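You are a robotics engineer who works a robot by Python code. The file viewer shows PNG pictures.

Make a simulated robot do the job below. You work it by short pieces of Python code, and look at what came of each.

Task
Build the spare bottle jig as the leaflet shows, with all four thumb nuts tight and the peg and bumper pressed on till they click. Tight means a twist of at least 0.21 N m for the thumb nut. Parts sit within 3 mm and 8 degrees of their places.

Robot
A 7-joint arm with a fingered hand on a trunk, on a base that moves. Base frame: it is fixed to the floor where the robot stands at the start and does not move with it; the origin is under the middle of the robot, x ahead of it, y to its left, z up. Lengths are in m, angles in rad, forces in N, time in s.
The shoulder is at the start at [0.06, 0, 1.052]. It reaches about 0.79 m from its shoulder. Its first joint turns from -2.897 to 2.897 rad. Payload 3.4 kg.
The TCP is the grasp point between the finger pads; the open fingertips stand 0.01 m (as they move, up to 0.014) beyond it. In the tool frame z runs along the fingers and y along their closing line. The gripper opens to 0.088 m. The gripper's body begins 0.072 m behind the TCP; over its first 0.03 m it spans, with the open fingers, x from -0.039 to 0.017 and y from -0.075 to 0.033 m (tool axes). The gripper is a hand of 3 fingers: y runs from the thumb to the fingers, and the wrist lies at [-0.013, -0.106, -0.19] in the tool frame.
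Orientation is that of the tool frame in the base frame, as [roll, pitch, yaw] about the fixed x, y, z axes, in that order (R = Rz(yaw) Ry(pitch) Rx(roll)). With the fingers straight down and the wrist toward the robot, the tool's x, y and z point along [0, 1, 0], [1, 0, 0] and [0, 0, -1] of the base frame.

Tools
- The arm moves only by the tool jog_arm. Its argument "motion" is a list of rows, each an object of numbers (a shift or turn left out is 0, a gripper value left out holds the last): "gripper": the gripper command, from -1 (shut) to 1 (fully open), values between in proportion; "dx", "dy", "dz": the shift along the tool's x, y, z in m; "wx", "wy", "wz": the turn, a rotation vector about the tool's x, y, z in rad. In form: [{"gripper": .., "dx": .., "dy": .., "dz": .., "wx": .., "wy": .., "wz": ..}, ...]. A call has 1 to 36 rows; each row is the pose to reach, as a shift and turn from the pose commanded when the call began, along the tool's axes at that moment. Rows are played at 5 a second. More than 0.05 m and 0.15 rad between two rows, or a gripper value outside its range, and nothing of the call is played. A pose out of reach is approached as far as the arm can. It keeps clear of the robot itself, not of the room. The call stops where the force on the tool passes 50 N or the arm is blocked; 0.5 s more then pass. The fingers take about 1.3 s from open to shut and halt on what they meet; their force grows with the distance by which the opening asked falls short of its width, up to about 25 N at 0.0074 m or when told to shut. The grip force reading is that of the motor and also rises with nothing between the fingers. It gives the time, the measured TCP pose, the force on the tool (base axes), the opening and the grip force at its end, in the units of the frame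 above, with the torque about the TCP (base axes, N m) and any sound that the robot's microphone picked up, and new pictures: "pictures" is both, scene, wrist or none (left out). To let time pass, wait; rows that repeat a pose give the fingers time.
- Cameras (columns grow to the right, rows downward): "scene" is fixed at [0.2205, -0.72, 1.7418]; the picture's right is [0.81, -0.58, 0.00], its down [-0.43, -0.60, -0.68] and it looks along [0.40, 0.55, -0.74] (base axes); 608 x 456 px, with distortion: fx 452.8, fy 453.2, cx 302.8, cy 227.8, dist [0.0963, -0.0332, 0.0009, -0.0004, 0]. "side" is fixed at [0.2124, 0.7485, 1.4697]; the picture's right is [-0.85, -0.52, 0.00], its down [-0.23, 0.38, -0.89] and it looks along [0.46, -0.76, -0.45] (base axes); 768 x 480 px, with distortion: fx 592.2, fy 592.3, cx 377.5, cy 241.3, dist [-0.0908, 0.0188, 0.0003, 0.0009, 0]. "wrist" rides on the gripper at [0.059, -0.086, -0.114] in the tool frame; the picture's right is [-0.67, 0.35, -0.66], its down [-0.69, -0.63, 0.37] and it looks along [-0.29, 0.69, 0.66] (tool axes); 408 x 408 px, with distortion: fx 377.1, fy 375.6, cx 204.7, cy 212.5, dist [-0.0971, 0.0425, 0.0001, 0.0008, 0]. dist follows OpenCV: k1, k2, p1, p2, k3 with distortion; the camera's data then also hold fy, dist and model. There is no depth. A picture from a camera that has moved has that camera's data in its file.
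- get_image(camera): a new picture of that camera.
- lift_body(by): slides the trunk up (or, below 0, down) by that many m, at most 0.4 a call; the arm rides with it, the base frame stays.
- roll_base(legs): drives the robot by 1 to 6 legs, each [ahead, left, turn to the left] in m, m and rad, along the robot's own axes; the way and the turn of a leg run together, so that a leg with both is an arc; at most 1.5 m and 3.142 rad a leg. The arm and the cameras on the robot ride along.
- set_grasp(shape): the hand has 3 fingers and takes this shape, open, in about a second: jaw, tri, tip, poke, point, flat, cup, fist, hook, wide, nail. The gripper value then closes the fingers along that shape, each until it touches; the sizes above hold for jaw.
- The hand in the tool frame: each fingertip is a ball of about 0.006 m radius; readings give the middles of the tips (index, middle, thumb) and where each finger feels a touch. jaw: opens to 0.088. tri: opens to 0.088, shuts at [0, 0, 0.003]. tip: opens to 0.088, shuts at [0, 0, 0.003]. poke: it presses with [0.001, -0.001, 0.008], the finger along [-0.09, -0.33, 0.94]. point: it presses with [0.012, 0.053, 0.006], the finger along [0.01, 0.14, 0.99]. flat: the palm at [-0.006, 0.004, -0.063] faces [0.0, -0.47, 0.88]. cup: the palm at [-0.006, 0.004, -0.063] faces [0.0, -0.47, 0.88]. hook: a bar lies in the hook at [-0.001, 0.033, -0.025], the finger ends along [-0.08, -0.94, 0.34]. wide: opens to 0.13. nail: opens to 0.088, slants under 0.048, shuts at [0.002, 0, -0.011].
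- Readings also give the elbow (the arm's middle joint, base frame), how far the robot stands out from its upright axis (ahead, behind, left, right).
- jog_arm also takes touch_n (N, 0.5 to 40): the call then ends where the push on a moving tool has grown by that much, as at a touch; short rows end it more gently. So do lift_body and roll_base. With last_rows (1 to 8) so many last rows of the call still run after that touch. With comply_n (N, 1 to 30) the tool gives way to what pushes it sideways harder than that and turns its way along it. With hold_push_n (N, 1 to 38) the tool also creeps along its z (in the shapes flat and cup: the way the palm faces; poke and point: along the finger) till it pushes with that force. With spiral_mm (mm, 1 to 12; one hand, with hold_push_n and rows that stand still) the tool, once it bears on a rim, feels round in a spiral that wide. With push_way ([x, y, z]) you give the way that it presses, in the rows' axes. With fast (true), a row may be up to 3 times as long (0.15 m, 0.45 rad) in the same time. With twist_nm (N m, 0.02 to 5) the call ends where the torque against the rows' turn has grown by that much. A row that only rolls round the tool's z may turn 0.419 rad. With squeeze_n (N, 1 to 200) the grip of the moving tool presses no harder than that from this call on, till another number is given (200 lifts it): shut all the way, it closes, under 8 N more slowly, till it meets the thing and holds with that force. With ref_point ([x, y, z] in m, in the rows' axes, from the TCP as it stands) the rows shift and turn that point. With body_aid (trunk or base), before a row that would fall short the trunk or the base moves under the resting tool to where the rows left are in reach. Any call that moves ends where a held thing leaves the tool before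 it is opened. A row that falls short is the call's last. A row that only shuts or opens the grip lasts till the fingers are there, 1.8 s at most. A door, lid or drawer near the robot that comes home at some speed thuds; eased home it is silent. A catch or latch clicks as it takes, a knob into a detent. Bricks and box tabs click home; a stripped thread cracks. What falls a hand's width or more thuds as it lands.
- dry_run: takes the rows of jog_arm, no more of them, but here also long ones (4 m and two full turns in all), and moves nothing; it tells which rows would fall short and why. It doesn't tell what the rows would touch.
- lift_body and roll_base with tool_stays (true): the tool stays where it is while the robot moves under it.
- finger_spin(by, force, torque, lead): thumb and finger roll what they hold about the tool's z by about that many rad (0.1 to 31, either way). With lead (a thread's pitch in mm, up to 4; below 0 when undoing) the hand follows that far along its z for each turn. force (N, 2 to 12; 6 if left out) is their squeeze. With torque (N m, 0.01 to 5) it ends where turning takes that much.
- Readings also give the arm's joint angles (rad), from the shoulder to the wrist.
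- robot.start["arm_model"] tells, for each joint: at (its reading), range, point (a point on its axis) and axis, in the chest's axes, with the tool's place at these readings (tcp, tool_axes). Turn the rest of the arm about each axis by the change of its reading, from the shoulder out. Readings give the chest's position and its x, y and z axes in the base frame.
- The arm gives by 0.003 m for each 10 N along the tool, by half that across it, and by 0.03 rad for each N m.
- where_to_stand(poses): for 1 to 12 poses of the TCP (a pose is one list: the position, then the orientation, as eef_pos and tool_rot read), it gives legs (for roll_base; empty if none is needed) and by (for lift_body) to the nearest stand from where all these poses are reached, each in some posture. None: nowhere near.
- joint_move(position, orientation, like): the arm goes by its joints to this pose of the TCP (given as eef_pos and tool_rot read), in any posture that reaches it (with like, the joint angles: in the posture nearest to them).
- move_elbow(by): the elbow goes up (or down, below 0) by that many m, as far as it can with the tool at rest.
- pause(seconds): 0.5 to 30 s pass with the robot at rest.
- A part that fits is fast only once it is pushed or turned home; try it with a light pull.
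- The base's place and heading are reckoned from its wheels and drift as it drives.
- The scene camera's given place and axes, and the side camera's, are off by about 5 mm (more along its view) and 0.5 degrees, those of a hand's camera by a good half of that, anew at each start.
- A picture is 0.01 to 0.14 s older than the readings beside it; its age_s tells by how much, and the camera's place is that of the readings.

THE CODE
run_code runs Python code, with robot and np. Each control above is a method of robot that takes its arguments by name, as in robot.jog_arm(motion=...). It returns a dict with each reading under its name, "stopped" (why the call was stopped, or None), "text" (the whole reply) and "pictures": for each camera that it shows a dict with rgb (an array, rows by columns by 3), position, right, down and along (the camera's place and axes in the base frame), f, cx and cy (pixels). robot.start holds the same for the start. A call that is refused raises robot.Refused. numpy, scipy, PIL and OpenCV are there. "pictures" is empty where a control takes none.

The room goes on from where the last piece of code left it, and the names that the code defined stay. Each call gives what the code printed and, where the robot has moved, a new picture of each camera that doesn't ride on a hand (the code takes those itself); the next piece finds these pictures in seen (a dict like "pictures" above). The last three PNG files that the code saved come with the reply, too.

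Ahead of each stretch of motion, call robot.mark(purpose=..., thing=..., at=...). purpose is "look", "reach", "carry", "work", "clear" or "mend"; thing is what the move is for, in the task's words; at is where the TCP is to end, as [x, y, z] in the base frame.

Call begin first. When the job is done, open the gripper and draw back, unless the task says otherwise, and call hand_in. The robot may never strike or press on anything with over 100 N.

Request:
begin()

```text
The code runs in /workdir/runs/start0.
time_s: 0.0
eef_pos: [0.36, -0.2322, 1.1059]
tool_rot: [-3.14, -0.001, 1.571]
wrist_force: [-1.0, -0.5, 0.4]
wrist_torque: [-0.01, 0.0, 0.01]
grip_width: 0.0874
gripper_force: 0.0
shape: jaw
fingertips: [[0.0054, 0.049, 0.0021], [-0.0089, 0.0502, 0.0037], [0.0003, -0.0499, 0.0006]]
joint angles: [0.674, -0.126, -0.206, 1.864, 0.543, 1.028, -1.08]
elbow: [0.0542, -0.0071, 1.3173]
trunk travel left (down, up): [-0.525, 0.065]
robot x, y, heading: [0.0019, -0.0021, 0.007]
stands out: [0.425, 0.245, 0.238, 0.295]
chest position: [-0.0008, 0.0003, 1.0514]
chest axes: [[1.0, 0.0, 0.0006], [0.0, 1.0, -0.0002], [-0.0006, 0.0002, 1.0]]
at 0 s; pictures: scene, side
```

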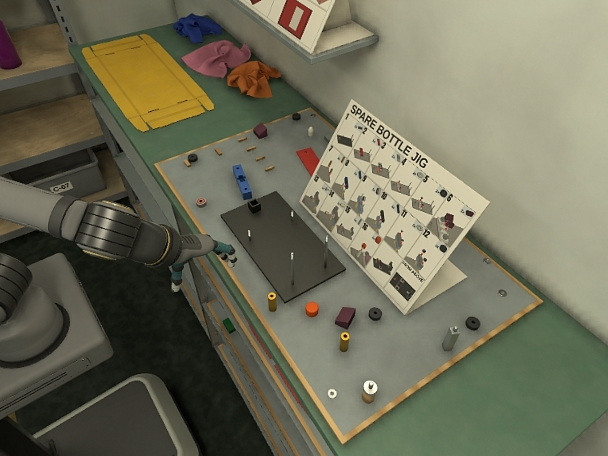

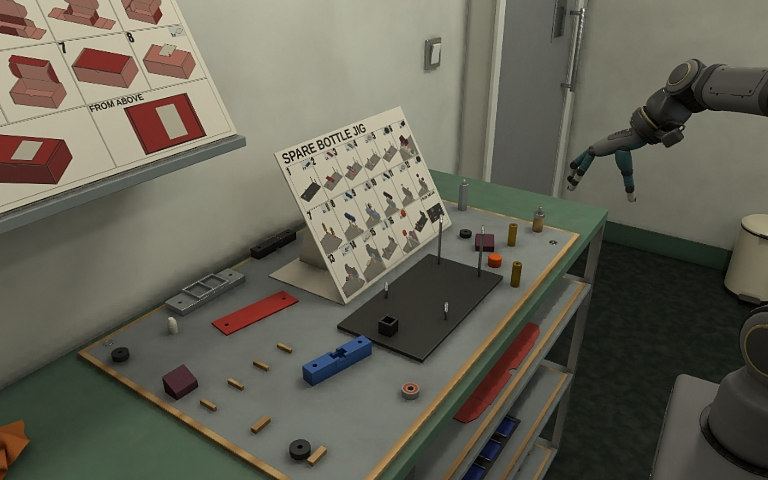

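```python
import cv2, json
from PIL import Image
print(robot.start.keys())
for k,v in robot.start.items():
    if k not in('pictures','text'): print(k, v)
for k,v in robot.start['pictures'].items():
    print(k,{a:(b if a!='rgb' else b.shape) for a,b in v.items()})
def crop(img,x0,y0,x1,y1,s,name):
    im=cv2.resize(img[y0:y1,x0:x1],None,fx=s,fy=s,interpolation=cv2.INTER_CUBIC)
    Image.fromarray(im).save(name); return im
P0=robot.start['pictures']
crop(P0['scene']['rgb'],290,90,500,320,5,'a.png')
crop(P0['side']['rgb'],265,95,465,310,5,'b.png');
```

```text
dict_keys(['stopped', 'text', 'time_s', 'eef_pos', 'tool_rot', 'wrist_force', 'wrist_torque', 'grip_width', 'gripper_force', 'shape', 'fingertips', 'joint angles', 'elbow', 'trunk travel left (down, up)', 'robot x, y, heading', 'stands out', 'chest position', 'chest axes', 'pictures', 'arm_model'])
stopped None
time_s 0.0
eef_pos [0.36, -0.2322, 1.1059]
tool_rot [-3.14, -0.001, 1.571]
wrist_force [-1.0, -0.5, 0.4]
wrist_torque [-0.01, 0.0, 0.01]
grip_width 0.0874
gripper_force 0.0
shape jaw
fingertips [[0.0054, 0.049, 0.0021], [-0.0089, 0.0502, 0.0037], [0.0003, -0.0499, 0.0006]]
joint angles [0.674, -0.126, -0.206, 1.864, 0.543, 1.028, -1.08]
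elbow [0.0542, -0.0071, 1.3173]
trunk travel left (down, up) [-0.525, 0.065]
robot x, y, heading [0.0019, -0.0021, 0.007]
stands out [0.425, 0.245, 0.238, 0.295]
chest position [-0.0008, 0.0003, 1.0514]
chest axes [[1.0, 0.0, 0.0006], [0.0, 1.0, -0.0002], [-0.0006, 0.0002, 1.0]]
arm_model {'at': [0.67387, -0.12619, -0.20577, 1.86436, 0.54262, 1.02852, -1.08018], 'range': [[-2.86234, 2.86234], [-1.46608, 2.05949], [-2.56563, 2.56563], [0.03491, 2.56563], [-2.86234, 2.86234], [-2.00713, 2.00713], [-3.00197, 3.00197]], 'point': [[0.0606, -0.0002, -0.1532], [0.0607, -0.0002, 0.0003], [0.053, 0.0059, 0.0778], [0.0569, -0.0061, 0.2628], [0.1228, -0.0862, 0.2797], [0.2564, -0.2458, 0.2438], [0.2985, -0.2458, 0.1879]], 'axis': [[-0.0006, 0.0002, -1.0], [0.6241, 0.7814, -0.0002], [-0.0977, 0.0783, 0.9921], [0.7693, 0.6384, 0.0254], [0.6327, -0.7556, -0.1698], [0.7049, 0.471, 0.5304], [0.6012, 0.0001, -0.7991]], 'slides': [False, False, False, False, False, False, False], 'tcp': [0.3622, -0.2331, 0.054], 'tool_axes': [[0.0001, 1.0, 0.0001], [1.0, -0.0001, -0.0008], [-0.0008, 0.0001, -1.0]]}
scene {'position': array([ 0.2205, -0.72  ,  1.7418]), 'right': array([ 0.8112, -0.5848,  0.    ]), 'down': array([-0.4307, -0.5974, -0.6765]), 'along': array([ 0.3956,  0.5488, -0.7364]), 'f': 452.8, 'cx': 302.8, 'cy': 227.8, 'fy': 453.2, 'dist': array([ 0.0963, -0.0332,  0.0009, -0.0004,  0.    ]), 'model': 'radial', 'age_s': 0.02, 'rgb': (456, 608, 3)}
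wrist {'position': array([ 0.2754, -0.1749,  1.2198]), 'right': array([ 0.3486, -0.6692,  0.6563]), 'down': array([-0.6291, -0.6861, -0.3654]), 'along': array([ 0.6948, -0.2855, -0.6601]), 'f': 377.1, 'cx': 204.7, 'cy': 212.5, 'fy': 375.6, 'dist': array([-0.0971,  0.0425,  0.0001,  0.0008,  0.    ]), 'model': 'radial', 'age_s': 0.019, 'rgb': (408, 408, 3)}
side {'position': array([0.2124, 0.7485, 1.4697]), 'right': array([-0.8544, -0.5196,  0.    ]), 'down': array([-0.2327,  0.3826, -0.8941]), 'along': array([ 0.4646, -0.7639, -0.4478]), 'f': 592.2, 'cx': 377.5, 'cy': 241.3, 'fy': 592.3, 'dist': array([-0.0908,  0.0188,  0.0003,  0.0009,  0.    ]), 'model': 'radial', 'age_s': 0.016, 'rgb': (480, 768, 3)}
at 0 s; pictures: a.png, b.png
```

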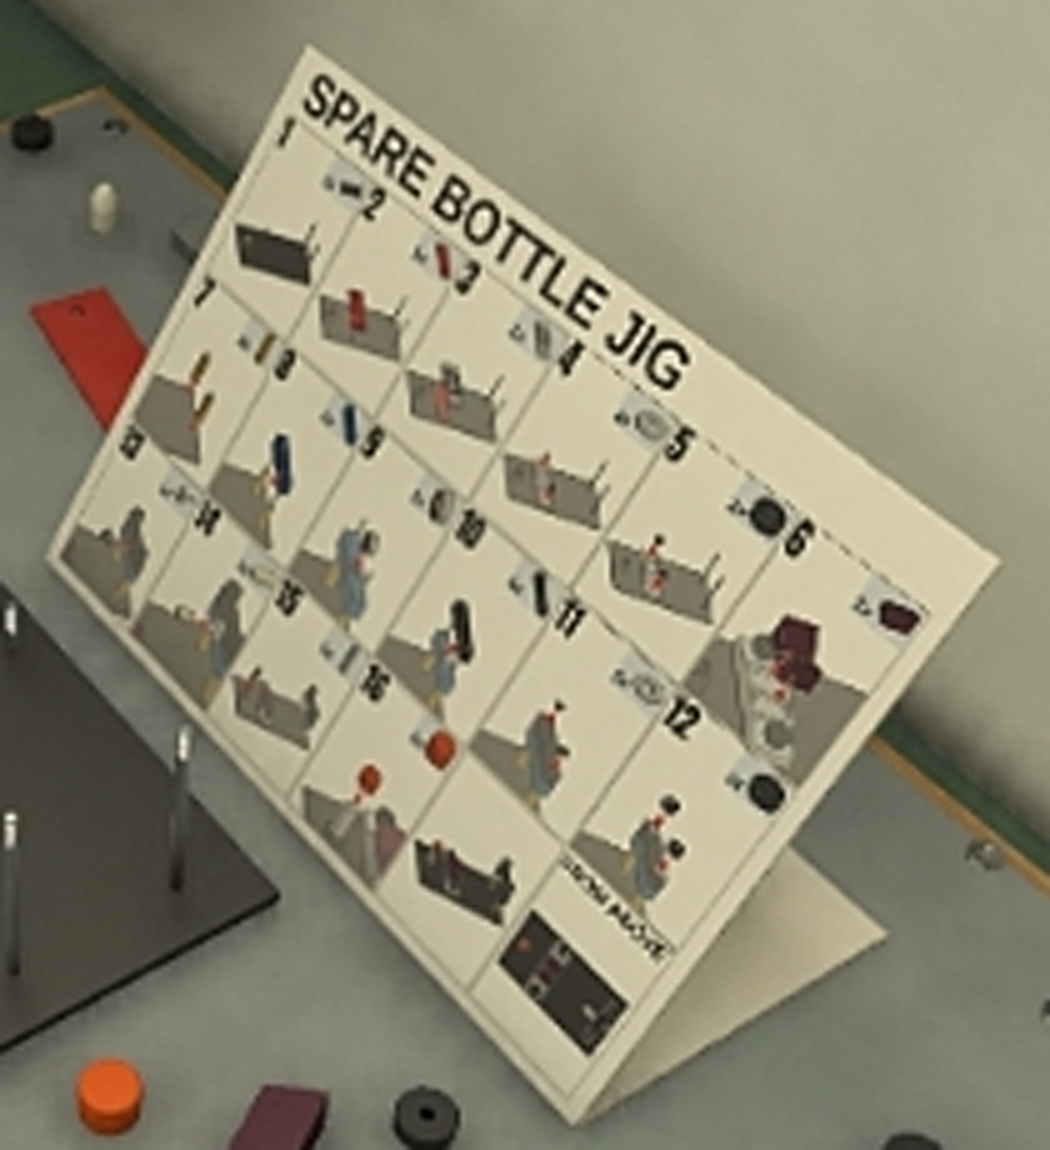

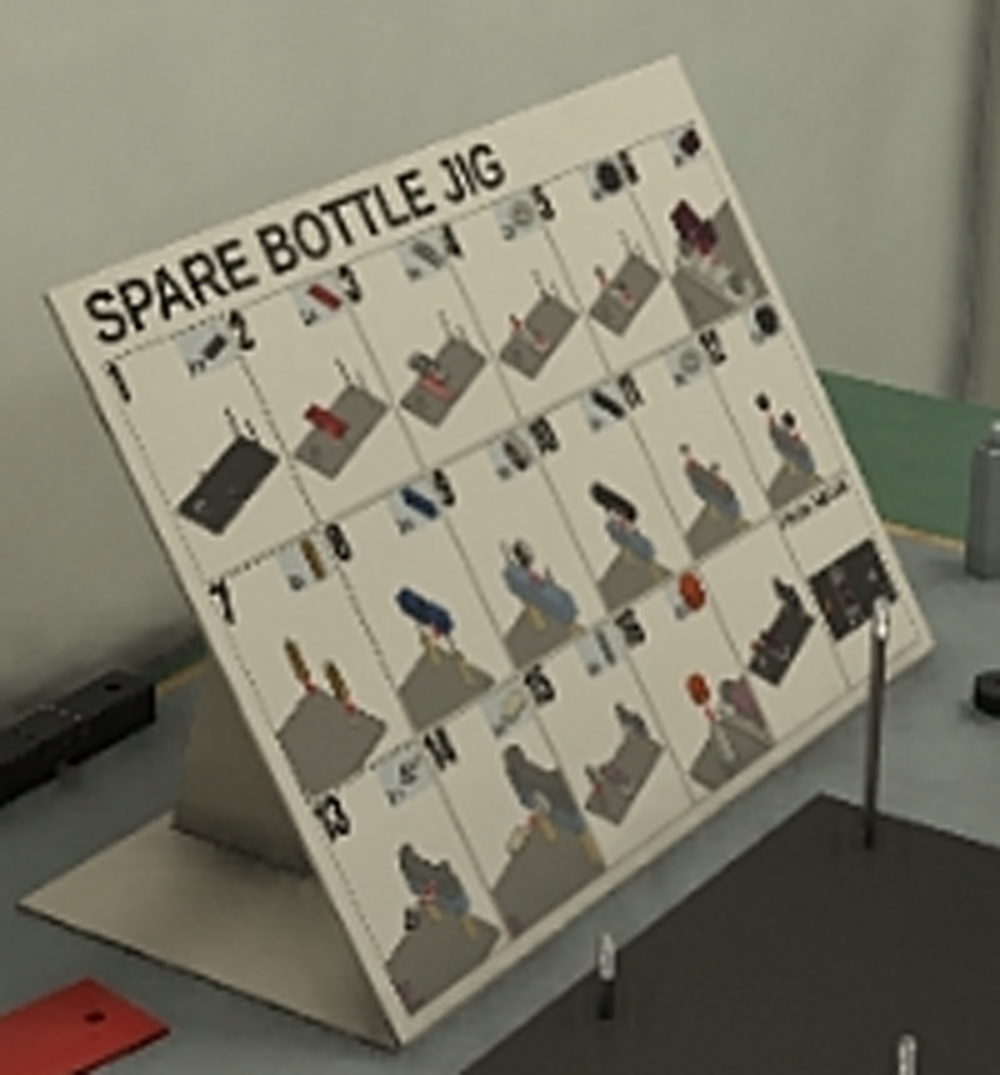

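```python
crop(P0['scene']['rgb'],140,95,560,450,3,'a.png')
crop(P0['side']['rgb'],60,160,600,480,2.5,'b.png');
crop(P0['wrist']['rgb'],0,0,408,408,2.5,'c.png');
```

```text
at 0 s; pictures: a.png, b.png, c.png
```

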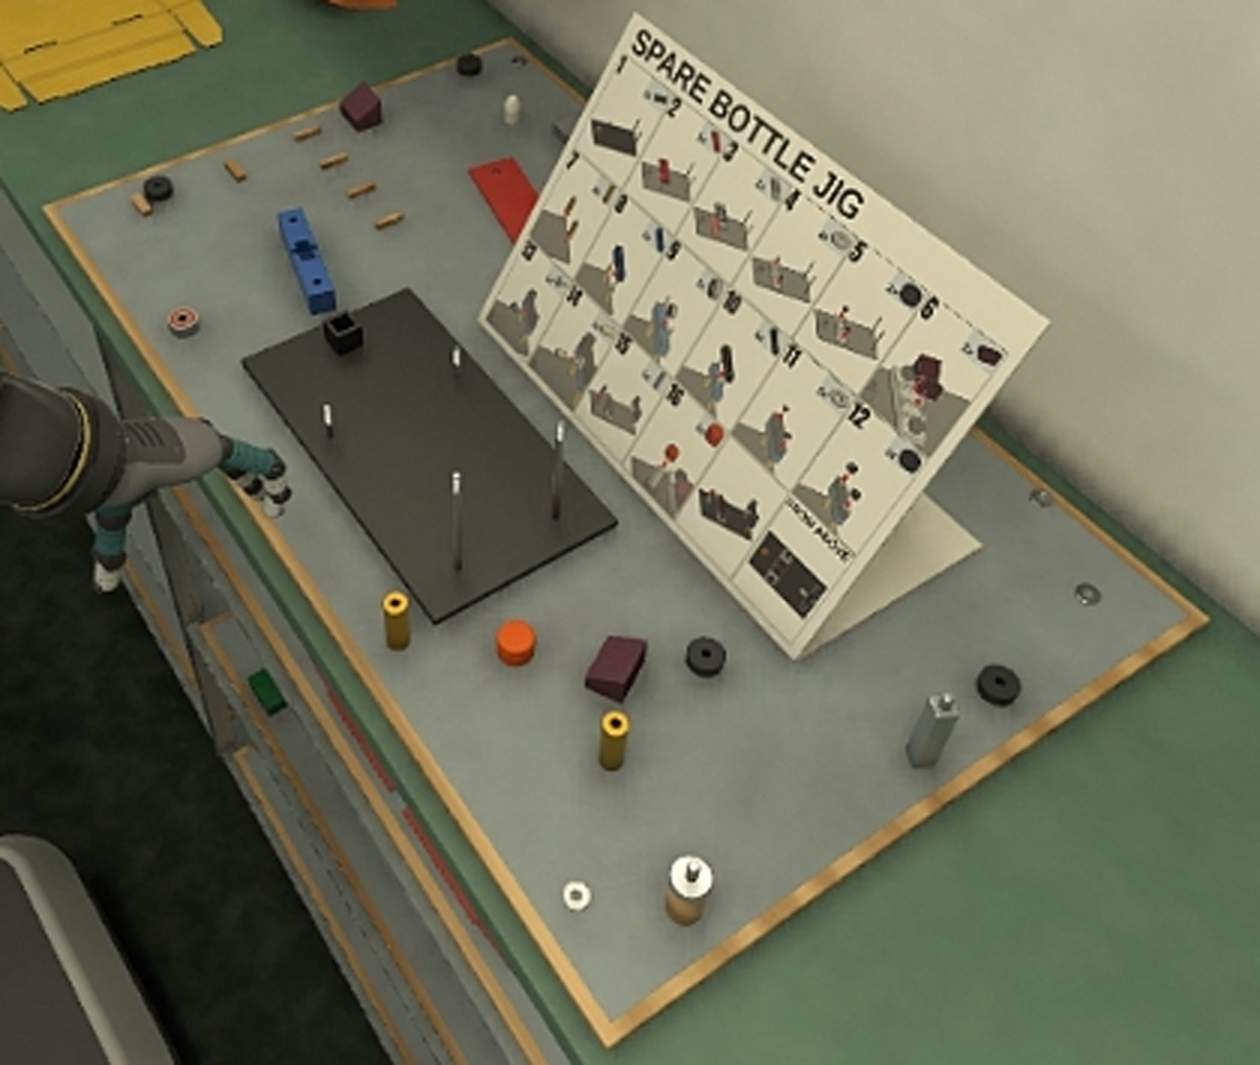

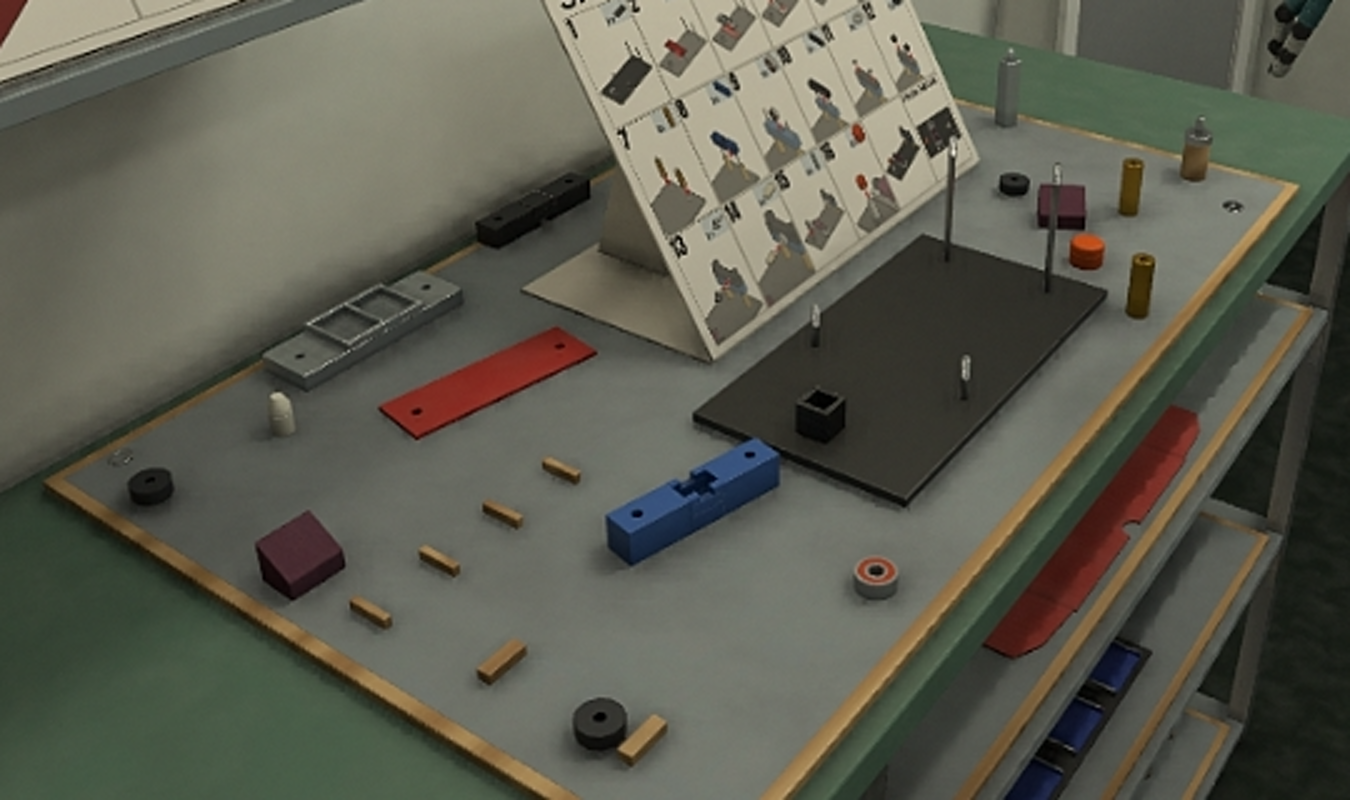

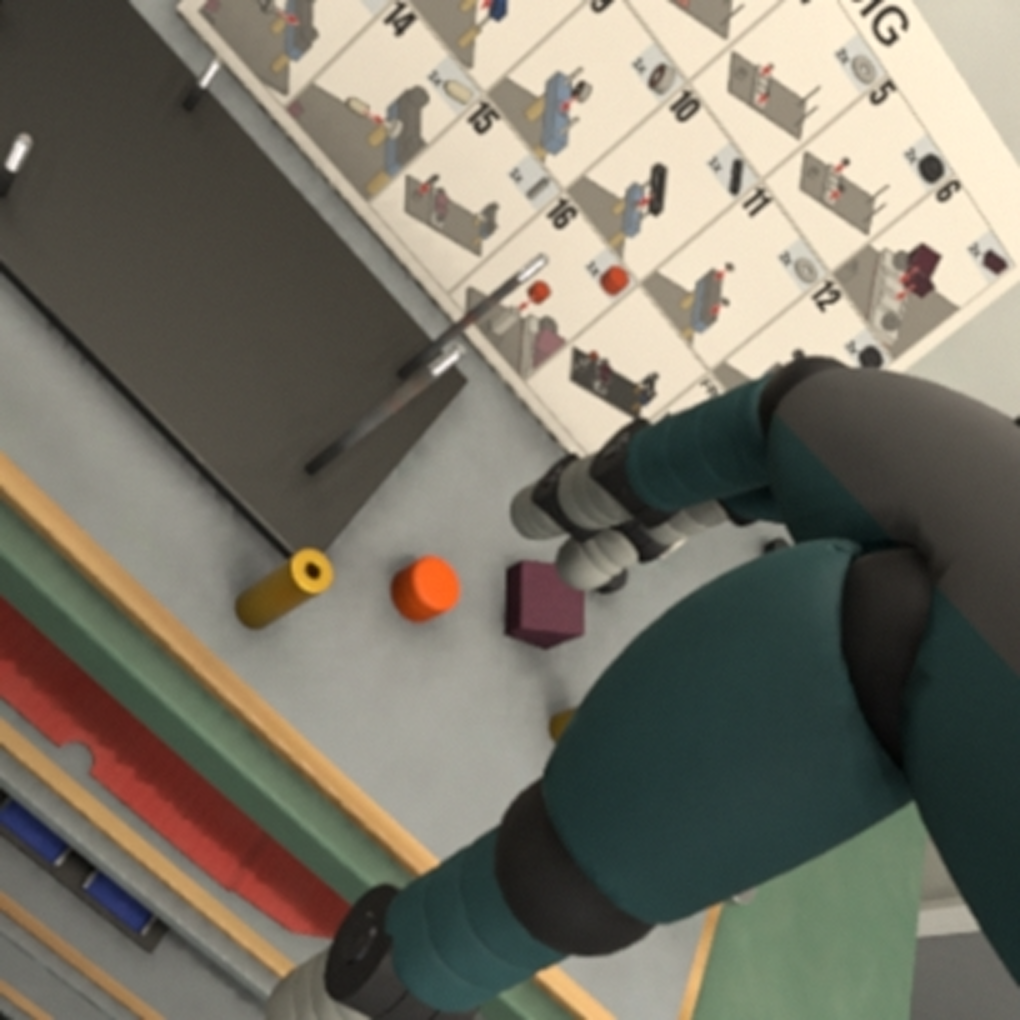

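```python
from scipy.spatial.transform import Rotation as Rot
from scipy.optimize import least_squares
np.set_printoptions(precision=4,suppress=True,linewidth=150)
def K(c): return np.array([[c['f'],0,c['cx']],[0,c['fy'],c['cy']],[0,0,1.]])
def Rc(c):
    M=np.array([c['right'],c['down'],c['along']],float)
    U,_,V=np.linalg.svd(M); return U@V
def proj(c,P):
    P=np.atleast_2d(np.array(P,float)); q=(P-c['position'])@Rc(c).T
    x=q[:,0]/q[:,2]; y=q[:,1]/q[:,2]; k1,k2,p1,p2,k3=c['dist']; r2=x*x+y*y
    g=1+k1*r2+k2*r2*r2+k3*r2**3
    xd=x*g+2*p1*x*y+p2*(r2+2*x*x); yd=y*g+p1*(r2+2*y*y)+2*p2*x*y
    return np.stack([c['f']*xd+c['cx'],c['fy']*yd+c['cy']],1)
def ray(c,uv):
    n=cv2.undistortPointsIter(np.array(uv,float).reshape(-1,1,2),K(c),np.array(c['dist']),None,None,(3,50,1e-10)).reshape(-1,2)
    d=np.c_[n,np.ones(len(n))]@Rc(c); return d/np.linalg.norm(d,axis=1,keepdims=True)
def onz(c,uv,z):
    d=ray(c,uv); t=(z-c['position'][2])/d[:,2]; return np.squeeze(c['position']+d*t[:,None])
def tri(*obs):
    A=np.zeros((3,3));b=np.zeros(3)
    for c,uv in obs:
        d=ray(c,uv)[0]; M=np.eye(3)-np.outer(d,d); A+=M; b+=M@c['position']
    p=np.linalg.solve(A,b)
    return p,[ (proj(c,p)[0]-uv).round(1) for c,uv in obs]
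def avg(cam,n=8):
    ims=[]
    for i in range(n):
        r=robot.get_image(camera=cam); c=r['pictures'][cam]; ims.append(c['rgb'].astype(np.float32))
    c=dict(c); c['rgb']=np.clip(np.mean(ims,0),0,255).round().astype(np.uint8); c['f32']=np.mean(ims,0); c['sd']=np.std(ims,0).mean()
    return c
SC=avg('scene',10); SD=avg('side',10); W0=avg('wrist',8)
print(SC['sd'],SD['sd'],W0['sd'])
def cropg(c,x0,y0,x1,y1,s,name=None,step=10,gain=1.0,gamma=1.0,pts=None):
    img=c['f32'] if 'f32' in c else c['rgb'].astype(np.float32)
    M=np.array([[s,0,-s*x0],[0,s,-s*y0]],float)
    im=cv2.warpAffine(img,M,(int((x1-x0)*s),int((y1-y0)*s)),flags=cv2.INTER_CUBIC)
    im=(np.clip(im*gain/255,0,1)**gamma*255).astype(np.uint8).copy()
    if step:
        for x in range(int(np.ceil(x0/step))*step,int(x1),step):
            X=int((x-x0)*s); cv2.line(im,(X,0),(X,8),(255,255,0),1); cv2.putText(im,str(x),(X+2,20),0,0.4,(255,255,0),1)
        for y in range(int(np.ceil(y0/step))*step,int(y1),step):
            Y=int((y-y0)*s); cv2.line(im,(0,Y),(8,Y),(255,255,0),1); cv2.putText(im,str(y),(10,Y+4),0,0.4,(255,255,0),1)
    if pts is not None:
        for p in np.atleast_2d(pts):
            cv2.circle(im,(int(round((p[0]-x0)*s*8)),int(round((p[1]-y0)*s*8))),12,(0,255,0),-1,cv2.LINE_AA,3)
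    if name: Image.fromarray(im).save(name)
    return im
cropg(SC,210,180,360,320,7,'a.png',gamma=0.7)
cropg(SD,325,205,525,370,6,'b.png',gamma=0.7);
print(robot.get_image(camera='scene')['text'])
```

```text
0.73404783 0.70601386 4.99653
taken
at 0 s; pictures: a.png, b.png
```

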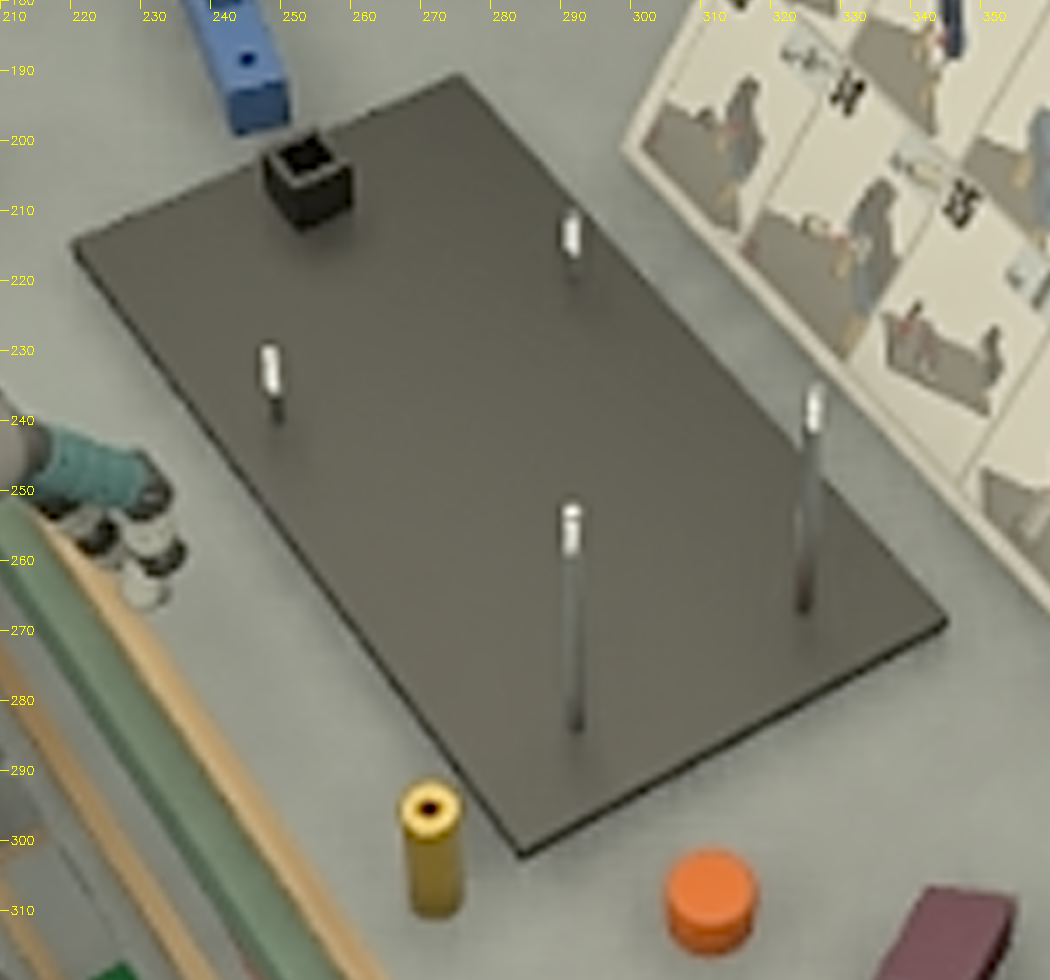

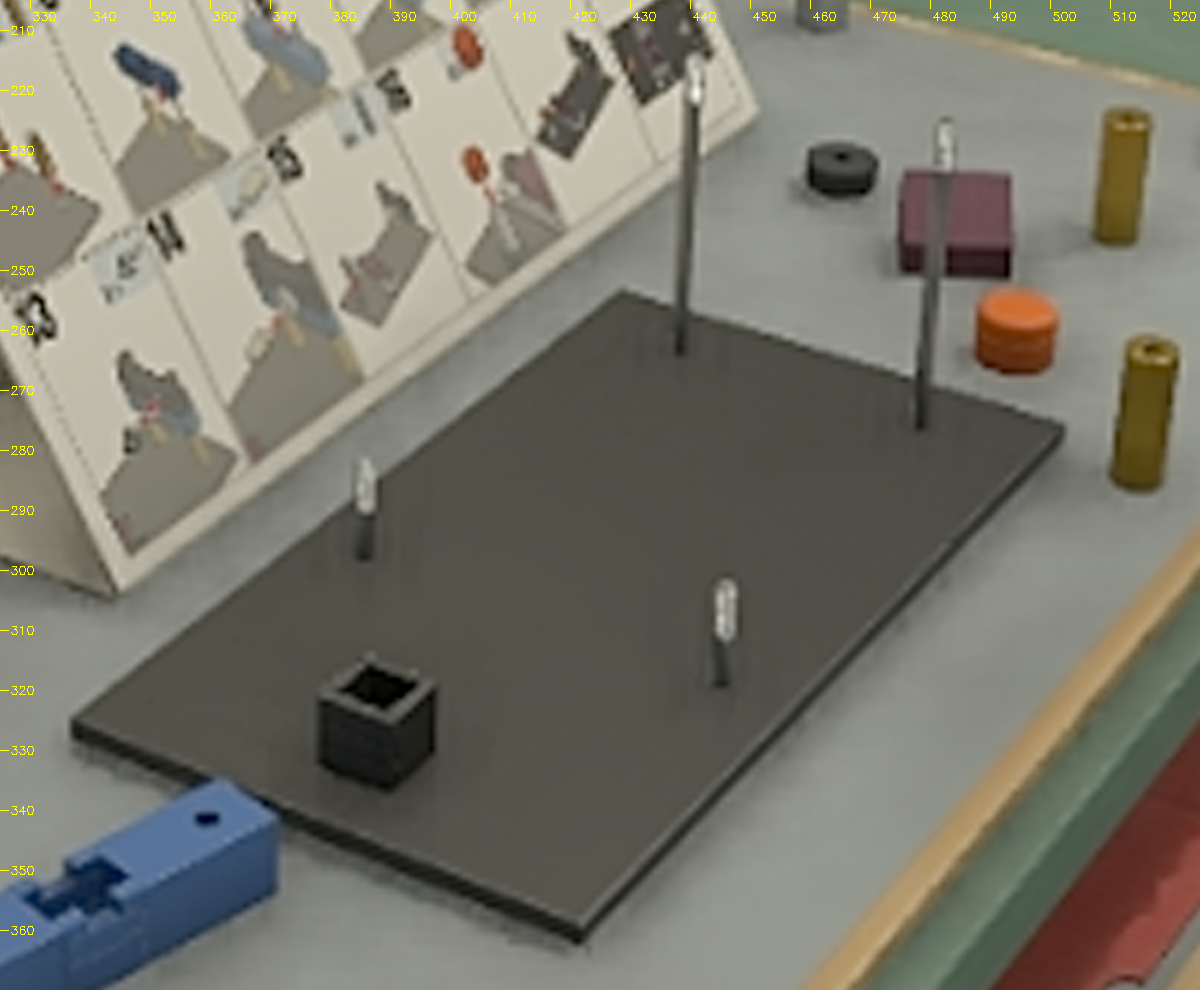

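```python
def sc(X,Y,x0=210,y0=180,s=7): return (x0+X/s,y0+Y/s)
def sd(X,Y,x0=325,y0=205,s=6): return (x0+X/s,y0+Y/s)
pairs={
'c_nl':(sc(72,243),sd(580,927)),
'c_fl':(sc(458,73),sd(72,720)),
'c_fr':(sc(947,620),sd(622,290)),
'c_nr':(sc(521,851),sd(1064,426)),
's1top':(sc(269,348),sd(727,582)),
's1bot':(sc(278,420),sd(721,685)),
's2top':(sc(572,213),sd(366,460)),
's2bot':(sc(574,282),sd(365,557)),
'l1top':(sc(572,508),sd(946,122)),
'l1bot':(sc(577,730),sd(921,428)),
'l2top':(sc(816,386),sd(696,58)),
'l2bot':(sc(803,610),sd(681,352)),
'sp1':(sc(430,808),sd(1152,349)),
'bump':(sc(711,887),sd(1017,309)),
'sock':(sc(307,156),sd(378,686)),
'bluehole':(sc(247,59),sd(207,818)),
'leafBL':(sc(622,150),sd(115,594)),
}
G={}
for k,(a,b) in pairs.items():
    p,e=tri((SC,a),(SD,b)); G[k]=p; print(k,p,e)
cropg(SC,145,100,335,225,6,'a.png',gamma=0.8)
cropg(SD,70,215,340,480,4.5,'b.png',gamma=0.8);
cropg(SC,300,240,550,440,5,'c.png',gamma=0.8);
```

```text
c_nl [0.5344 0.0798 0.8909] [array([ 1.2, -1.2]), array([2.3, 1.6])]
c_fl [0.7011 0.0725 0.8922] [array([ 0.7, -0.9]), array([1.4, 1.2])]
c_fr [ 0.6885 -0.2471  0.8887] [array([ 1.1, -1.4]), array([1.5, 1.2])]
c_nr [ 0.5211 -0.2388  0.8879] [array([ 1.5, -1.6]), array([2.1, 1.3])]
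s1top [ 0.5514 -0.0389  0.927 ] [array([ 1.1, -1.1]), array([1.8, 1.3])]
s1bot [ 0.5512 -0.0403  0.891 ] [array([ 1.2, -1.3]), array([2.1, 1.5])]
s2top [ 0.6745 -0.0455  0.9262] [array([ 0.8, -1. ]), array([1.4, 1.2])]
s2bot [ 0.6745 -0.0463  0.8911] [array([ 0.9, -1.2]), array([1.6, 1.3])]
l1top [ 0.5619 -0.2098  1.    ] [array([ 1. , -1.2]), array([1.4, 1. ])]
l1bot [ 0.5611 -0.2116  0.8889] [array([ 1.2, -1.3]), array([1.8, 1.1])]
l2top [ 0.6513 -0.2141  0.9998] [array([ 0.6, -0.8]), array([0.9, 0.8])]
l2bot [ 0.6507 -0.2161  0.8896] [array([ 1. , -1.2]), array([1.5, 1.1])]
sp1 [ 0.4932 -0.2322  0.9278] [array([ 1.5, -1.5]), array([2.1, 1.2])]
bump [ 0.5583 -0.2897  0.8977] [array([ 1.5, -1.6]), array([2. , 1.3])]
sock [0.617  0.0445 0.9169] [array([ 0.9, -1.1]), array([1.8, 1.4])]
bluehole [0.63   0.1111 0.9092] [array([ 0.8, -1. ]), array([1.8, 1.4])]
leafBL [0.7323 0.0046 0.8864] [array([ 0.8, -1.1]), array([1.5, 1.3])]
at 0 s; pictures: a.png, b.png, c.png
```

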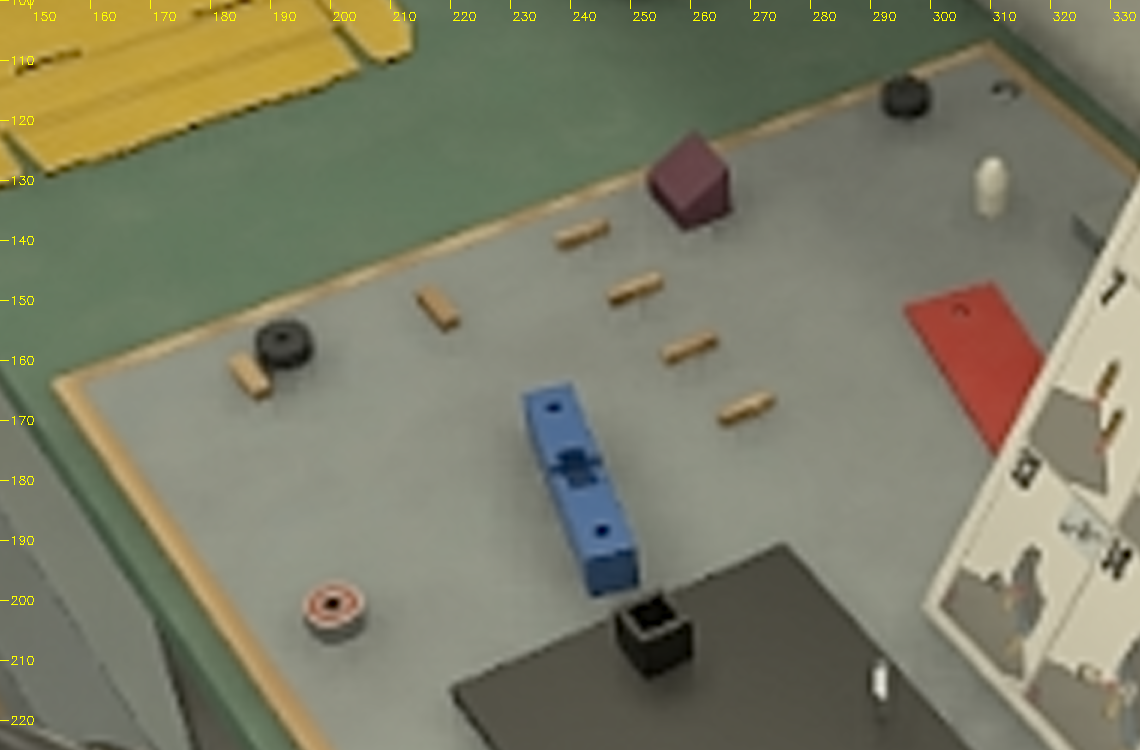

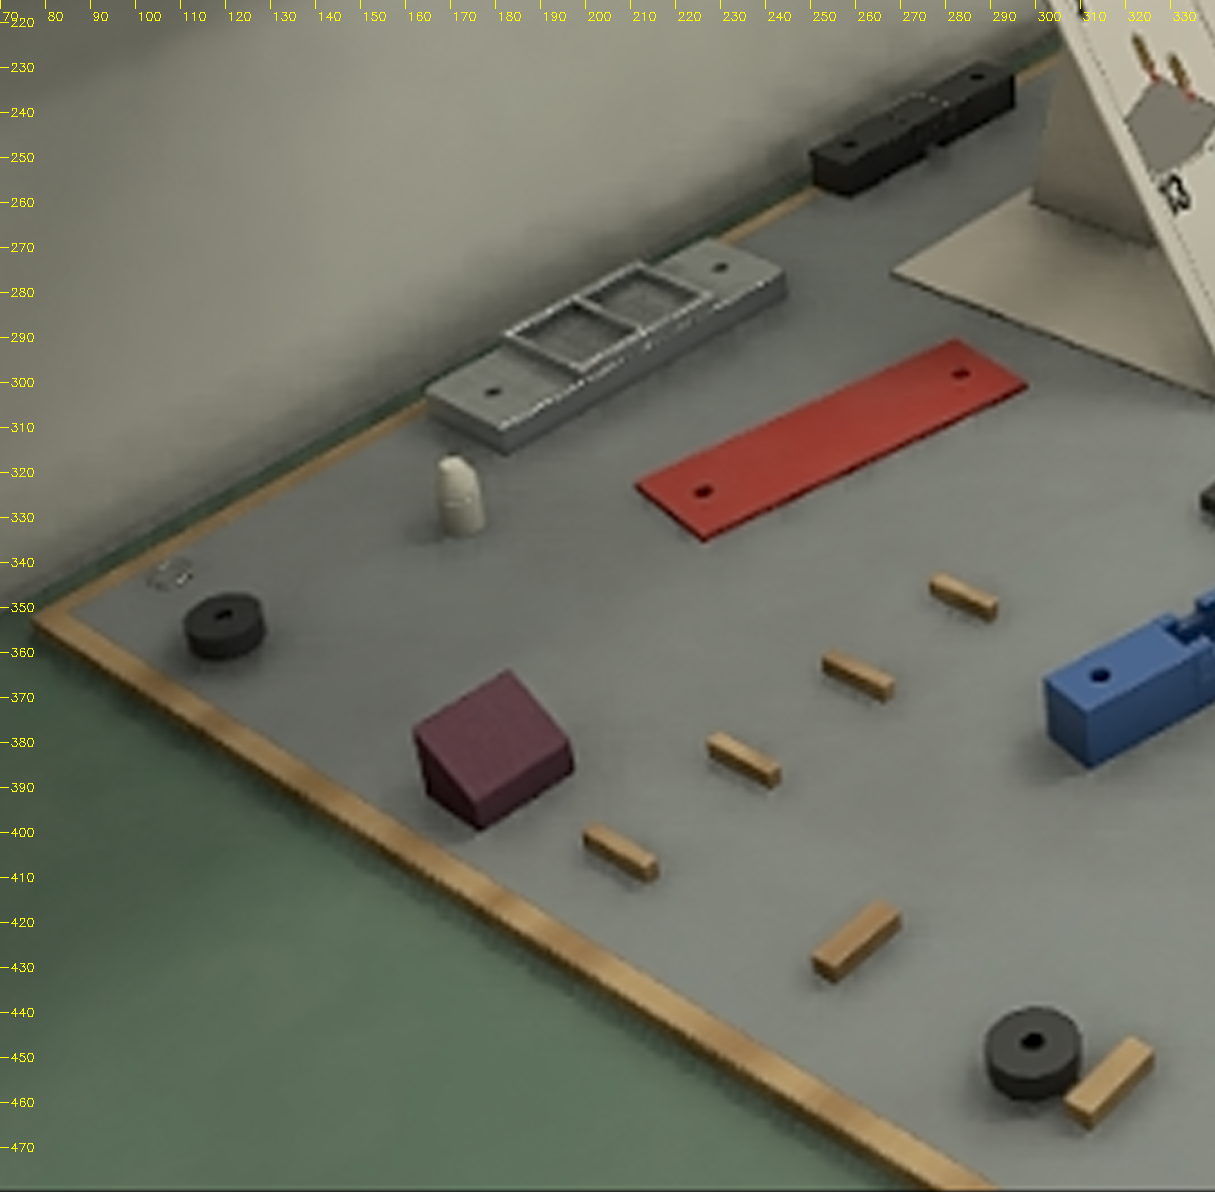

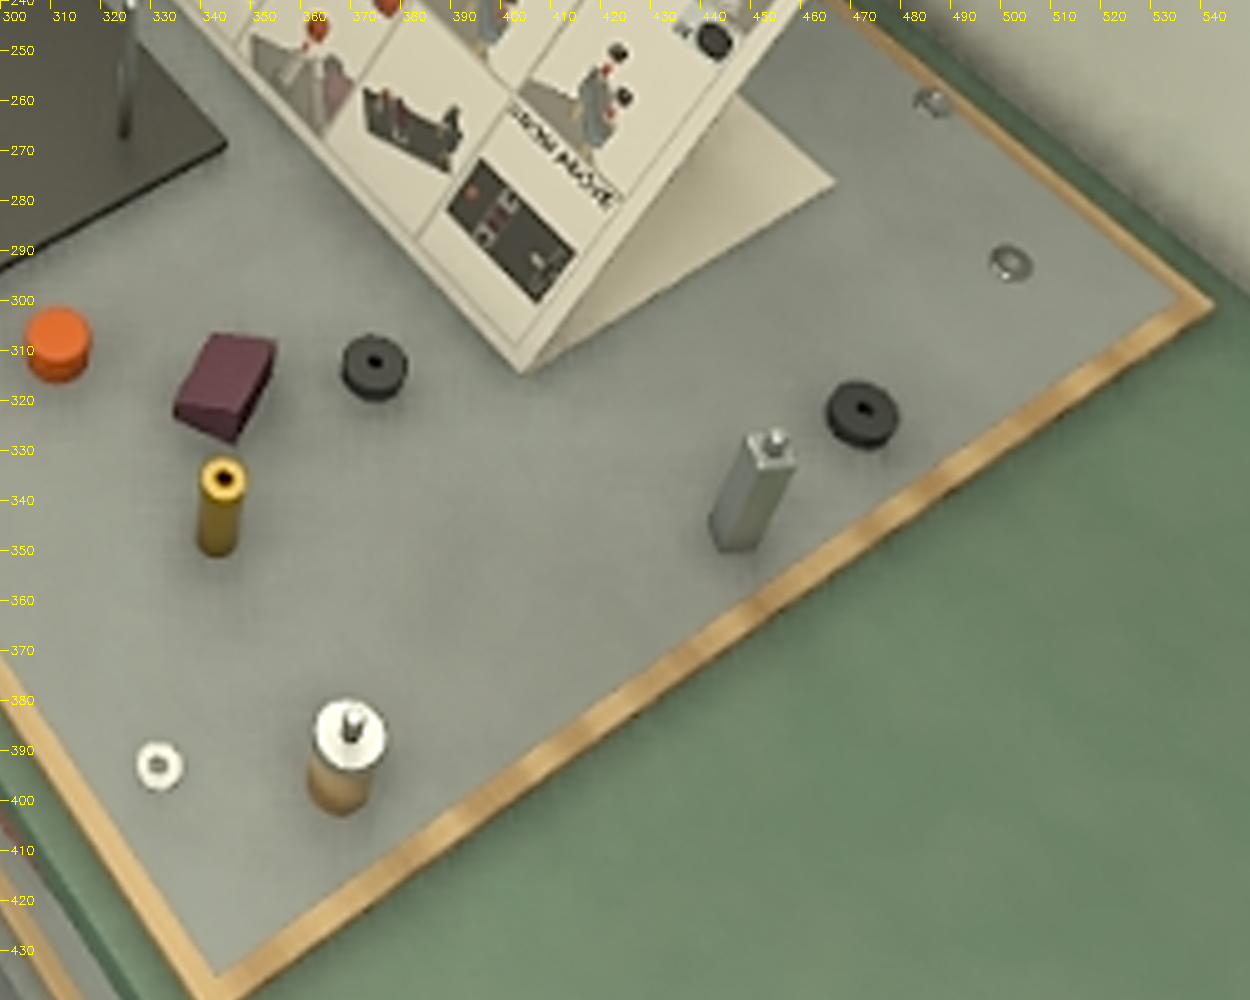

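```python
def a_(X,Y): return sc(X,Y,145,100,6)
def b_(X,Y): return sd(X,Y,70,215,4.5)
def c_(X,Y): return sc(X,Y,300,240,5)
pairs2={
'nutFL':(a_(905,91),b_(224,614)),
'nutNL':(a_(283,338),b_(1033,1042)),
'washFL':(a_(1004,93),b_(170,575)),
'pegtop':(a_(993,162),b_(453,462)),
'redhole1':(a_(961,310),b_(703,491)),
'blueholeL':(a_(554,407),b_(1100,676)),
'matFL':(a_(988,42),b_(33,620)),
'nutMR':(c_(375,362),sd(842,157)),
'sp2':(c_(224,478),sd(1128,119)),
'bearing':(a_(333,603),(60+876/2.5,160+571/2.5)),
'washNR':(c_(159,765),(60+1233/2.5,160+206/2.5)),
'spindletop':(c_(353,712),(60+1201/2.5,160+118/2.5)),
'posttop':(c_(777,433),(60+1010/2.5,160+48/2.5)),
'leafBR':(c_(522,372),sd(758,112)),
'leafTL':((290+308/5,90+45/5),(265+48/5,95+293/5)),
'leafTR':((290+1000/5,90+560/5),(265+676/5,95+55/5)),
'matNR':((140+611/3,95+1046/3),(60+1298/2.5,160+186/2.5)),
}
for k,(a,b) in pairs2.items():
    p,e=tri((SC,a),(SD,b)); G[k]=p; print(k,p,e)
zt=0.885
for k,uv,h in [('washFR1',c_(932,103),0.002),('washFR2',c_(1010,263),0.002),('nutFR',c_(864,408),0.012),('matFR',c_(1214,305),0),('matNL',a_(53,382),0),('standR',c_(835,182),0)]:
    G[k]=onz(SC,uv,zt+h); print(k,G[k])
for k,uv,h in [('redhole2',b_(961,374),0.002),('greyh1',b_(493,391),0.012),('greyh2',b_(720,268),0.012),('caph1',b_(850,145),0.016),('caph2',b_(977,77),0.016),('standL',b_(892,272),0),('wedgeL',b_(497,755),0.015)]:
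    G[k]=onz(SD,uv,zt+h); print(k,G[k])
def rect(c,O,U,V,w,h,res):
    xs,ys=np.meshgrid(np.arange(int(w/res))*res,np.arange(int(h/res))*res)
    P=O+xs[...,None]*U+ys[...,None]*V
    uv=proj(c,P.reshape(-1,3)).reshape(*xs.shape,2).astype(np.float32)
    img=c['f32'] if 'f32' in c else c['rgb'].astype(np.float32)
    return np.clip(cv2.remap(img,uv[...,0],uv[...,1],cv2.INTER_CUBIC),0,255).astype(np.uint8)
LU=G['leafTR']-G['leafTL']; LW=np.linalg.norm(LU); LU/=LW
LV=G['leafBL']-G['leafTL']; LH=np.linalg.norm(LV); LV/=LH
print(LU,LV,LW,LH)
Image.fromarray(rect(SC,G['leafTL'],LU,LV,LW,LH,0.0003)).save('a.png')
Image.fromarray(rect(W0,G['leafTL'],LU,LV,LW,LH,0.0003)).save('b.png')
Image.fromarray(rect(SD,G['leafTL'],LU,LV,LW,LH,0.0003)).save('c.png')
```

```text
nutFL [0.9471 0.325  0.9003] [array([ 0.3, -0.6]), array([0.9, 0.9])]
nutNL [0.5802 0.3299 0.8996] [array([ 0.8, -0.9]), array([2.2, 1.8])]
washFL [1.003  0.3099 0.8857] [array([ 0.3, -0.6]), array([0.9, 1. ])]
pegtop [0.9344 0.2281 0.9145] [array([ 0.2, -0.5]), array([0.6, 0.7])]
redhole1 [0.8695 0.1662 0.8886] [array([ 0.3, -0.6]), array([0.8, 0.9])]
blueholeL [0.6551 0.197  0.9099] [array([ 0.6, -0.8]), array([1.5, 1.3])]
matFL [1.0244 0.3545 0.8855] [array([ 0.2, -0.4]), array([0.5, 0.6])]
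nutMR [ 0.6629 -0.3787  0.8928] [array([ 1.2, -1.5]), array([1.5, 1.1])]
sp2 [ 0.5605 -0.3971  0.9263] [array([ 1.4, -1.6]), array([1.7, 1.1])]
bearing [0.5153 0.1529 0.8953] [array([ 1., -1.]), array([2.1, 1.5])]
washNR [ 0.4824 -0.4577  0.8783] [array([ 1.6, -1.7]), array([1.8, 0.9])]
spindletop [ 0.5337 -0.5012  0.9364] [array([ 1.3, -1.4]), array([1.3, 0.8])]
posttop [ 0.7332 -0.5183  0.9588] [array([ 1.1, -1.4]), array([1.1, 0.9])]
leafBR [ 0.715  -0.4161  0.8843] [array([ 1. , -1.3]), array([1.2, 0.9])]
leafTL [ 0.8808 -0.0041  1.1452] [array([ 0., -0.]), array([0., 0.])]
leafTR [ 0.8648 -0.4246  1.1429] [array([ 0.2, -0.3]), array([0.2, 0.2])]
matNR [ 0.4445 -0.5394  0.8742] [array([ 1.6, -1.7]), array([1.6, 0.7])]
washFR1 [ 0.9713 -0.423   0.887 ]
washFR2 [ 0.9256 -0.5017  0.887 ]
nutFR [ 0.8078 -0.516   0.897 ]
matFR [ 0.9802 -0.5651  0.885 ]
matNL [0.477  0.3783 0.885 ]
standR [ 0.8998 -0.4272  0.885 ]
redhole2 [0.8435 0.0452 0.887 ]
greyh1 [0.9857 0.1671 0.897 ]
greyh2 [0.9774 0.0451 0.897 ]
caph1 [ 1.0019 -0.0677  0.901 ]
caph2 [ 0.9974 -0.1563  0.901 ]
standL [ 0.9257 -0.0071  0.885 ]
wedgeL [0.8098 0.3239 0.9   ]
[-0.038  -0.9993 -0.0056] [-0.4974  0.029  -0.867 ] 0.4208181249247851 0.2985848181755728
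at 0 s; pictures: a.png, b.png, c.png
```

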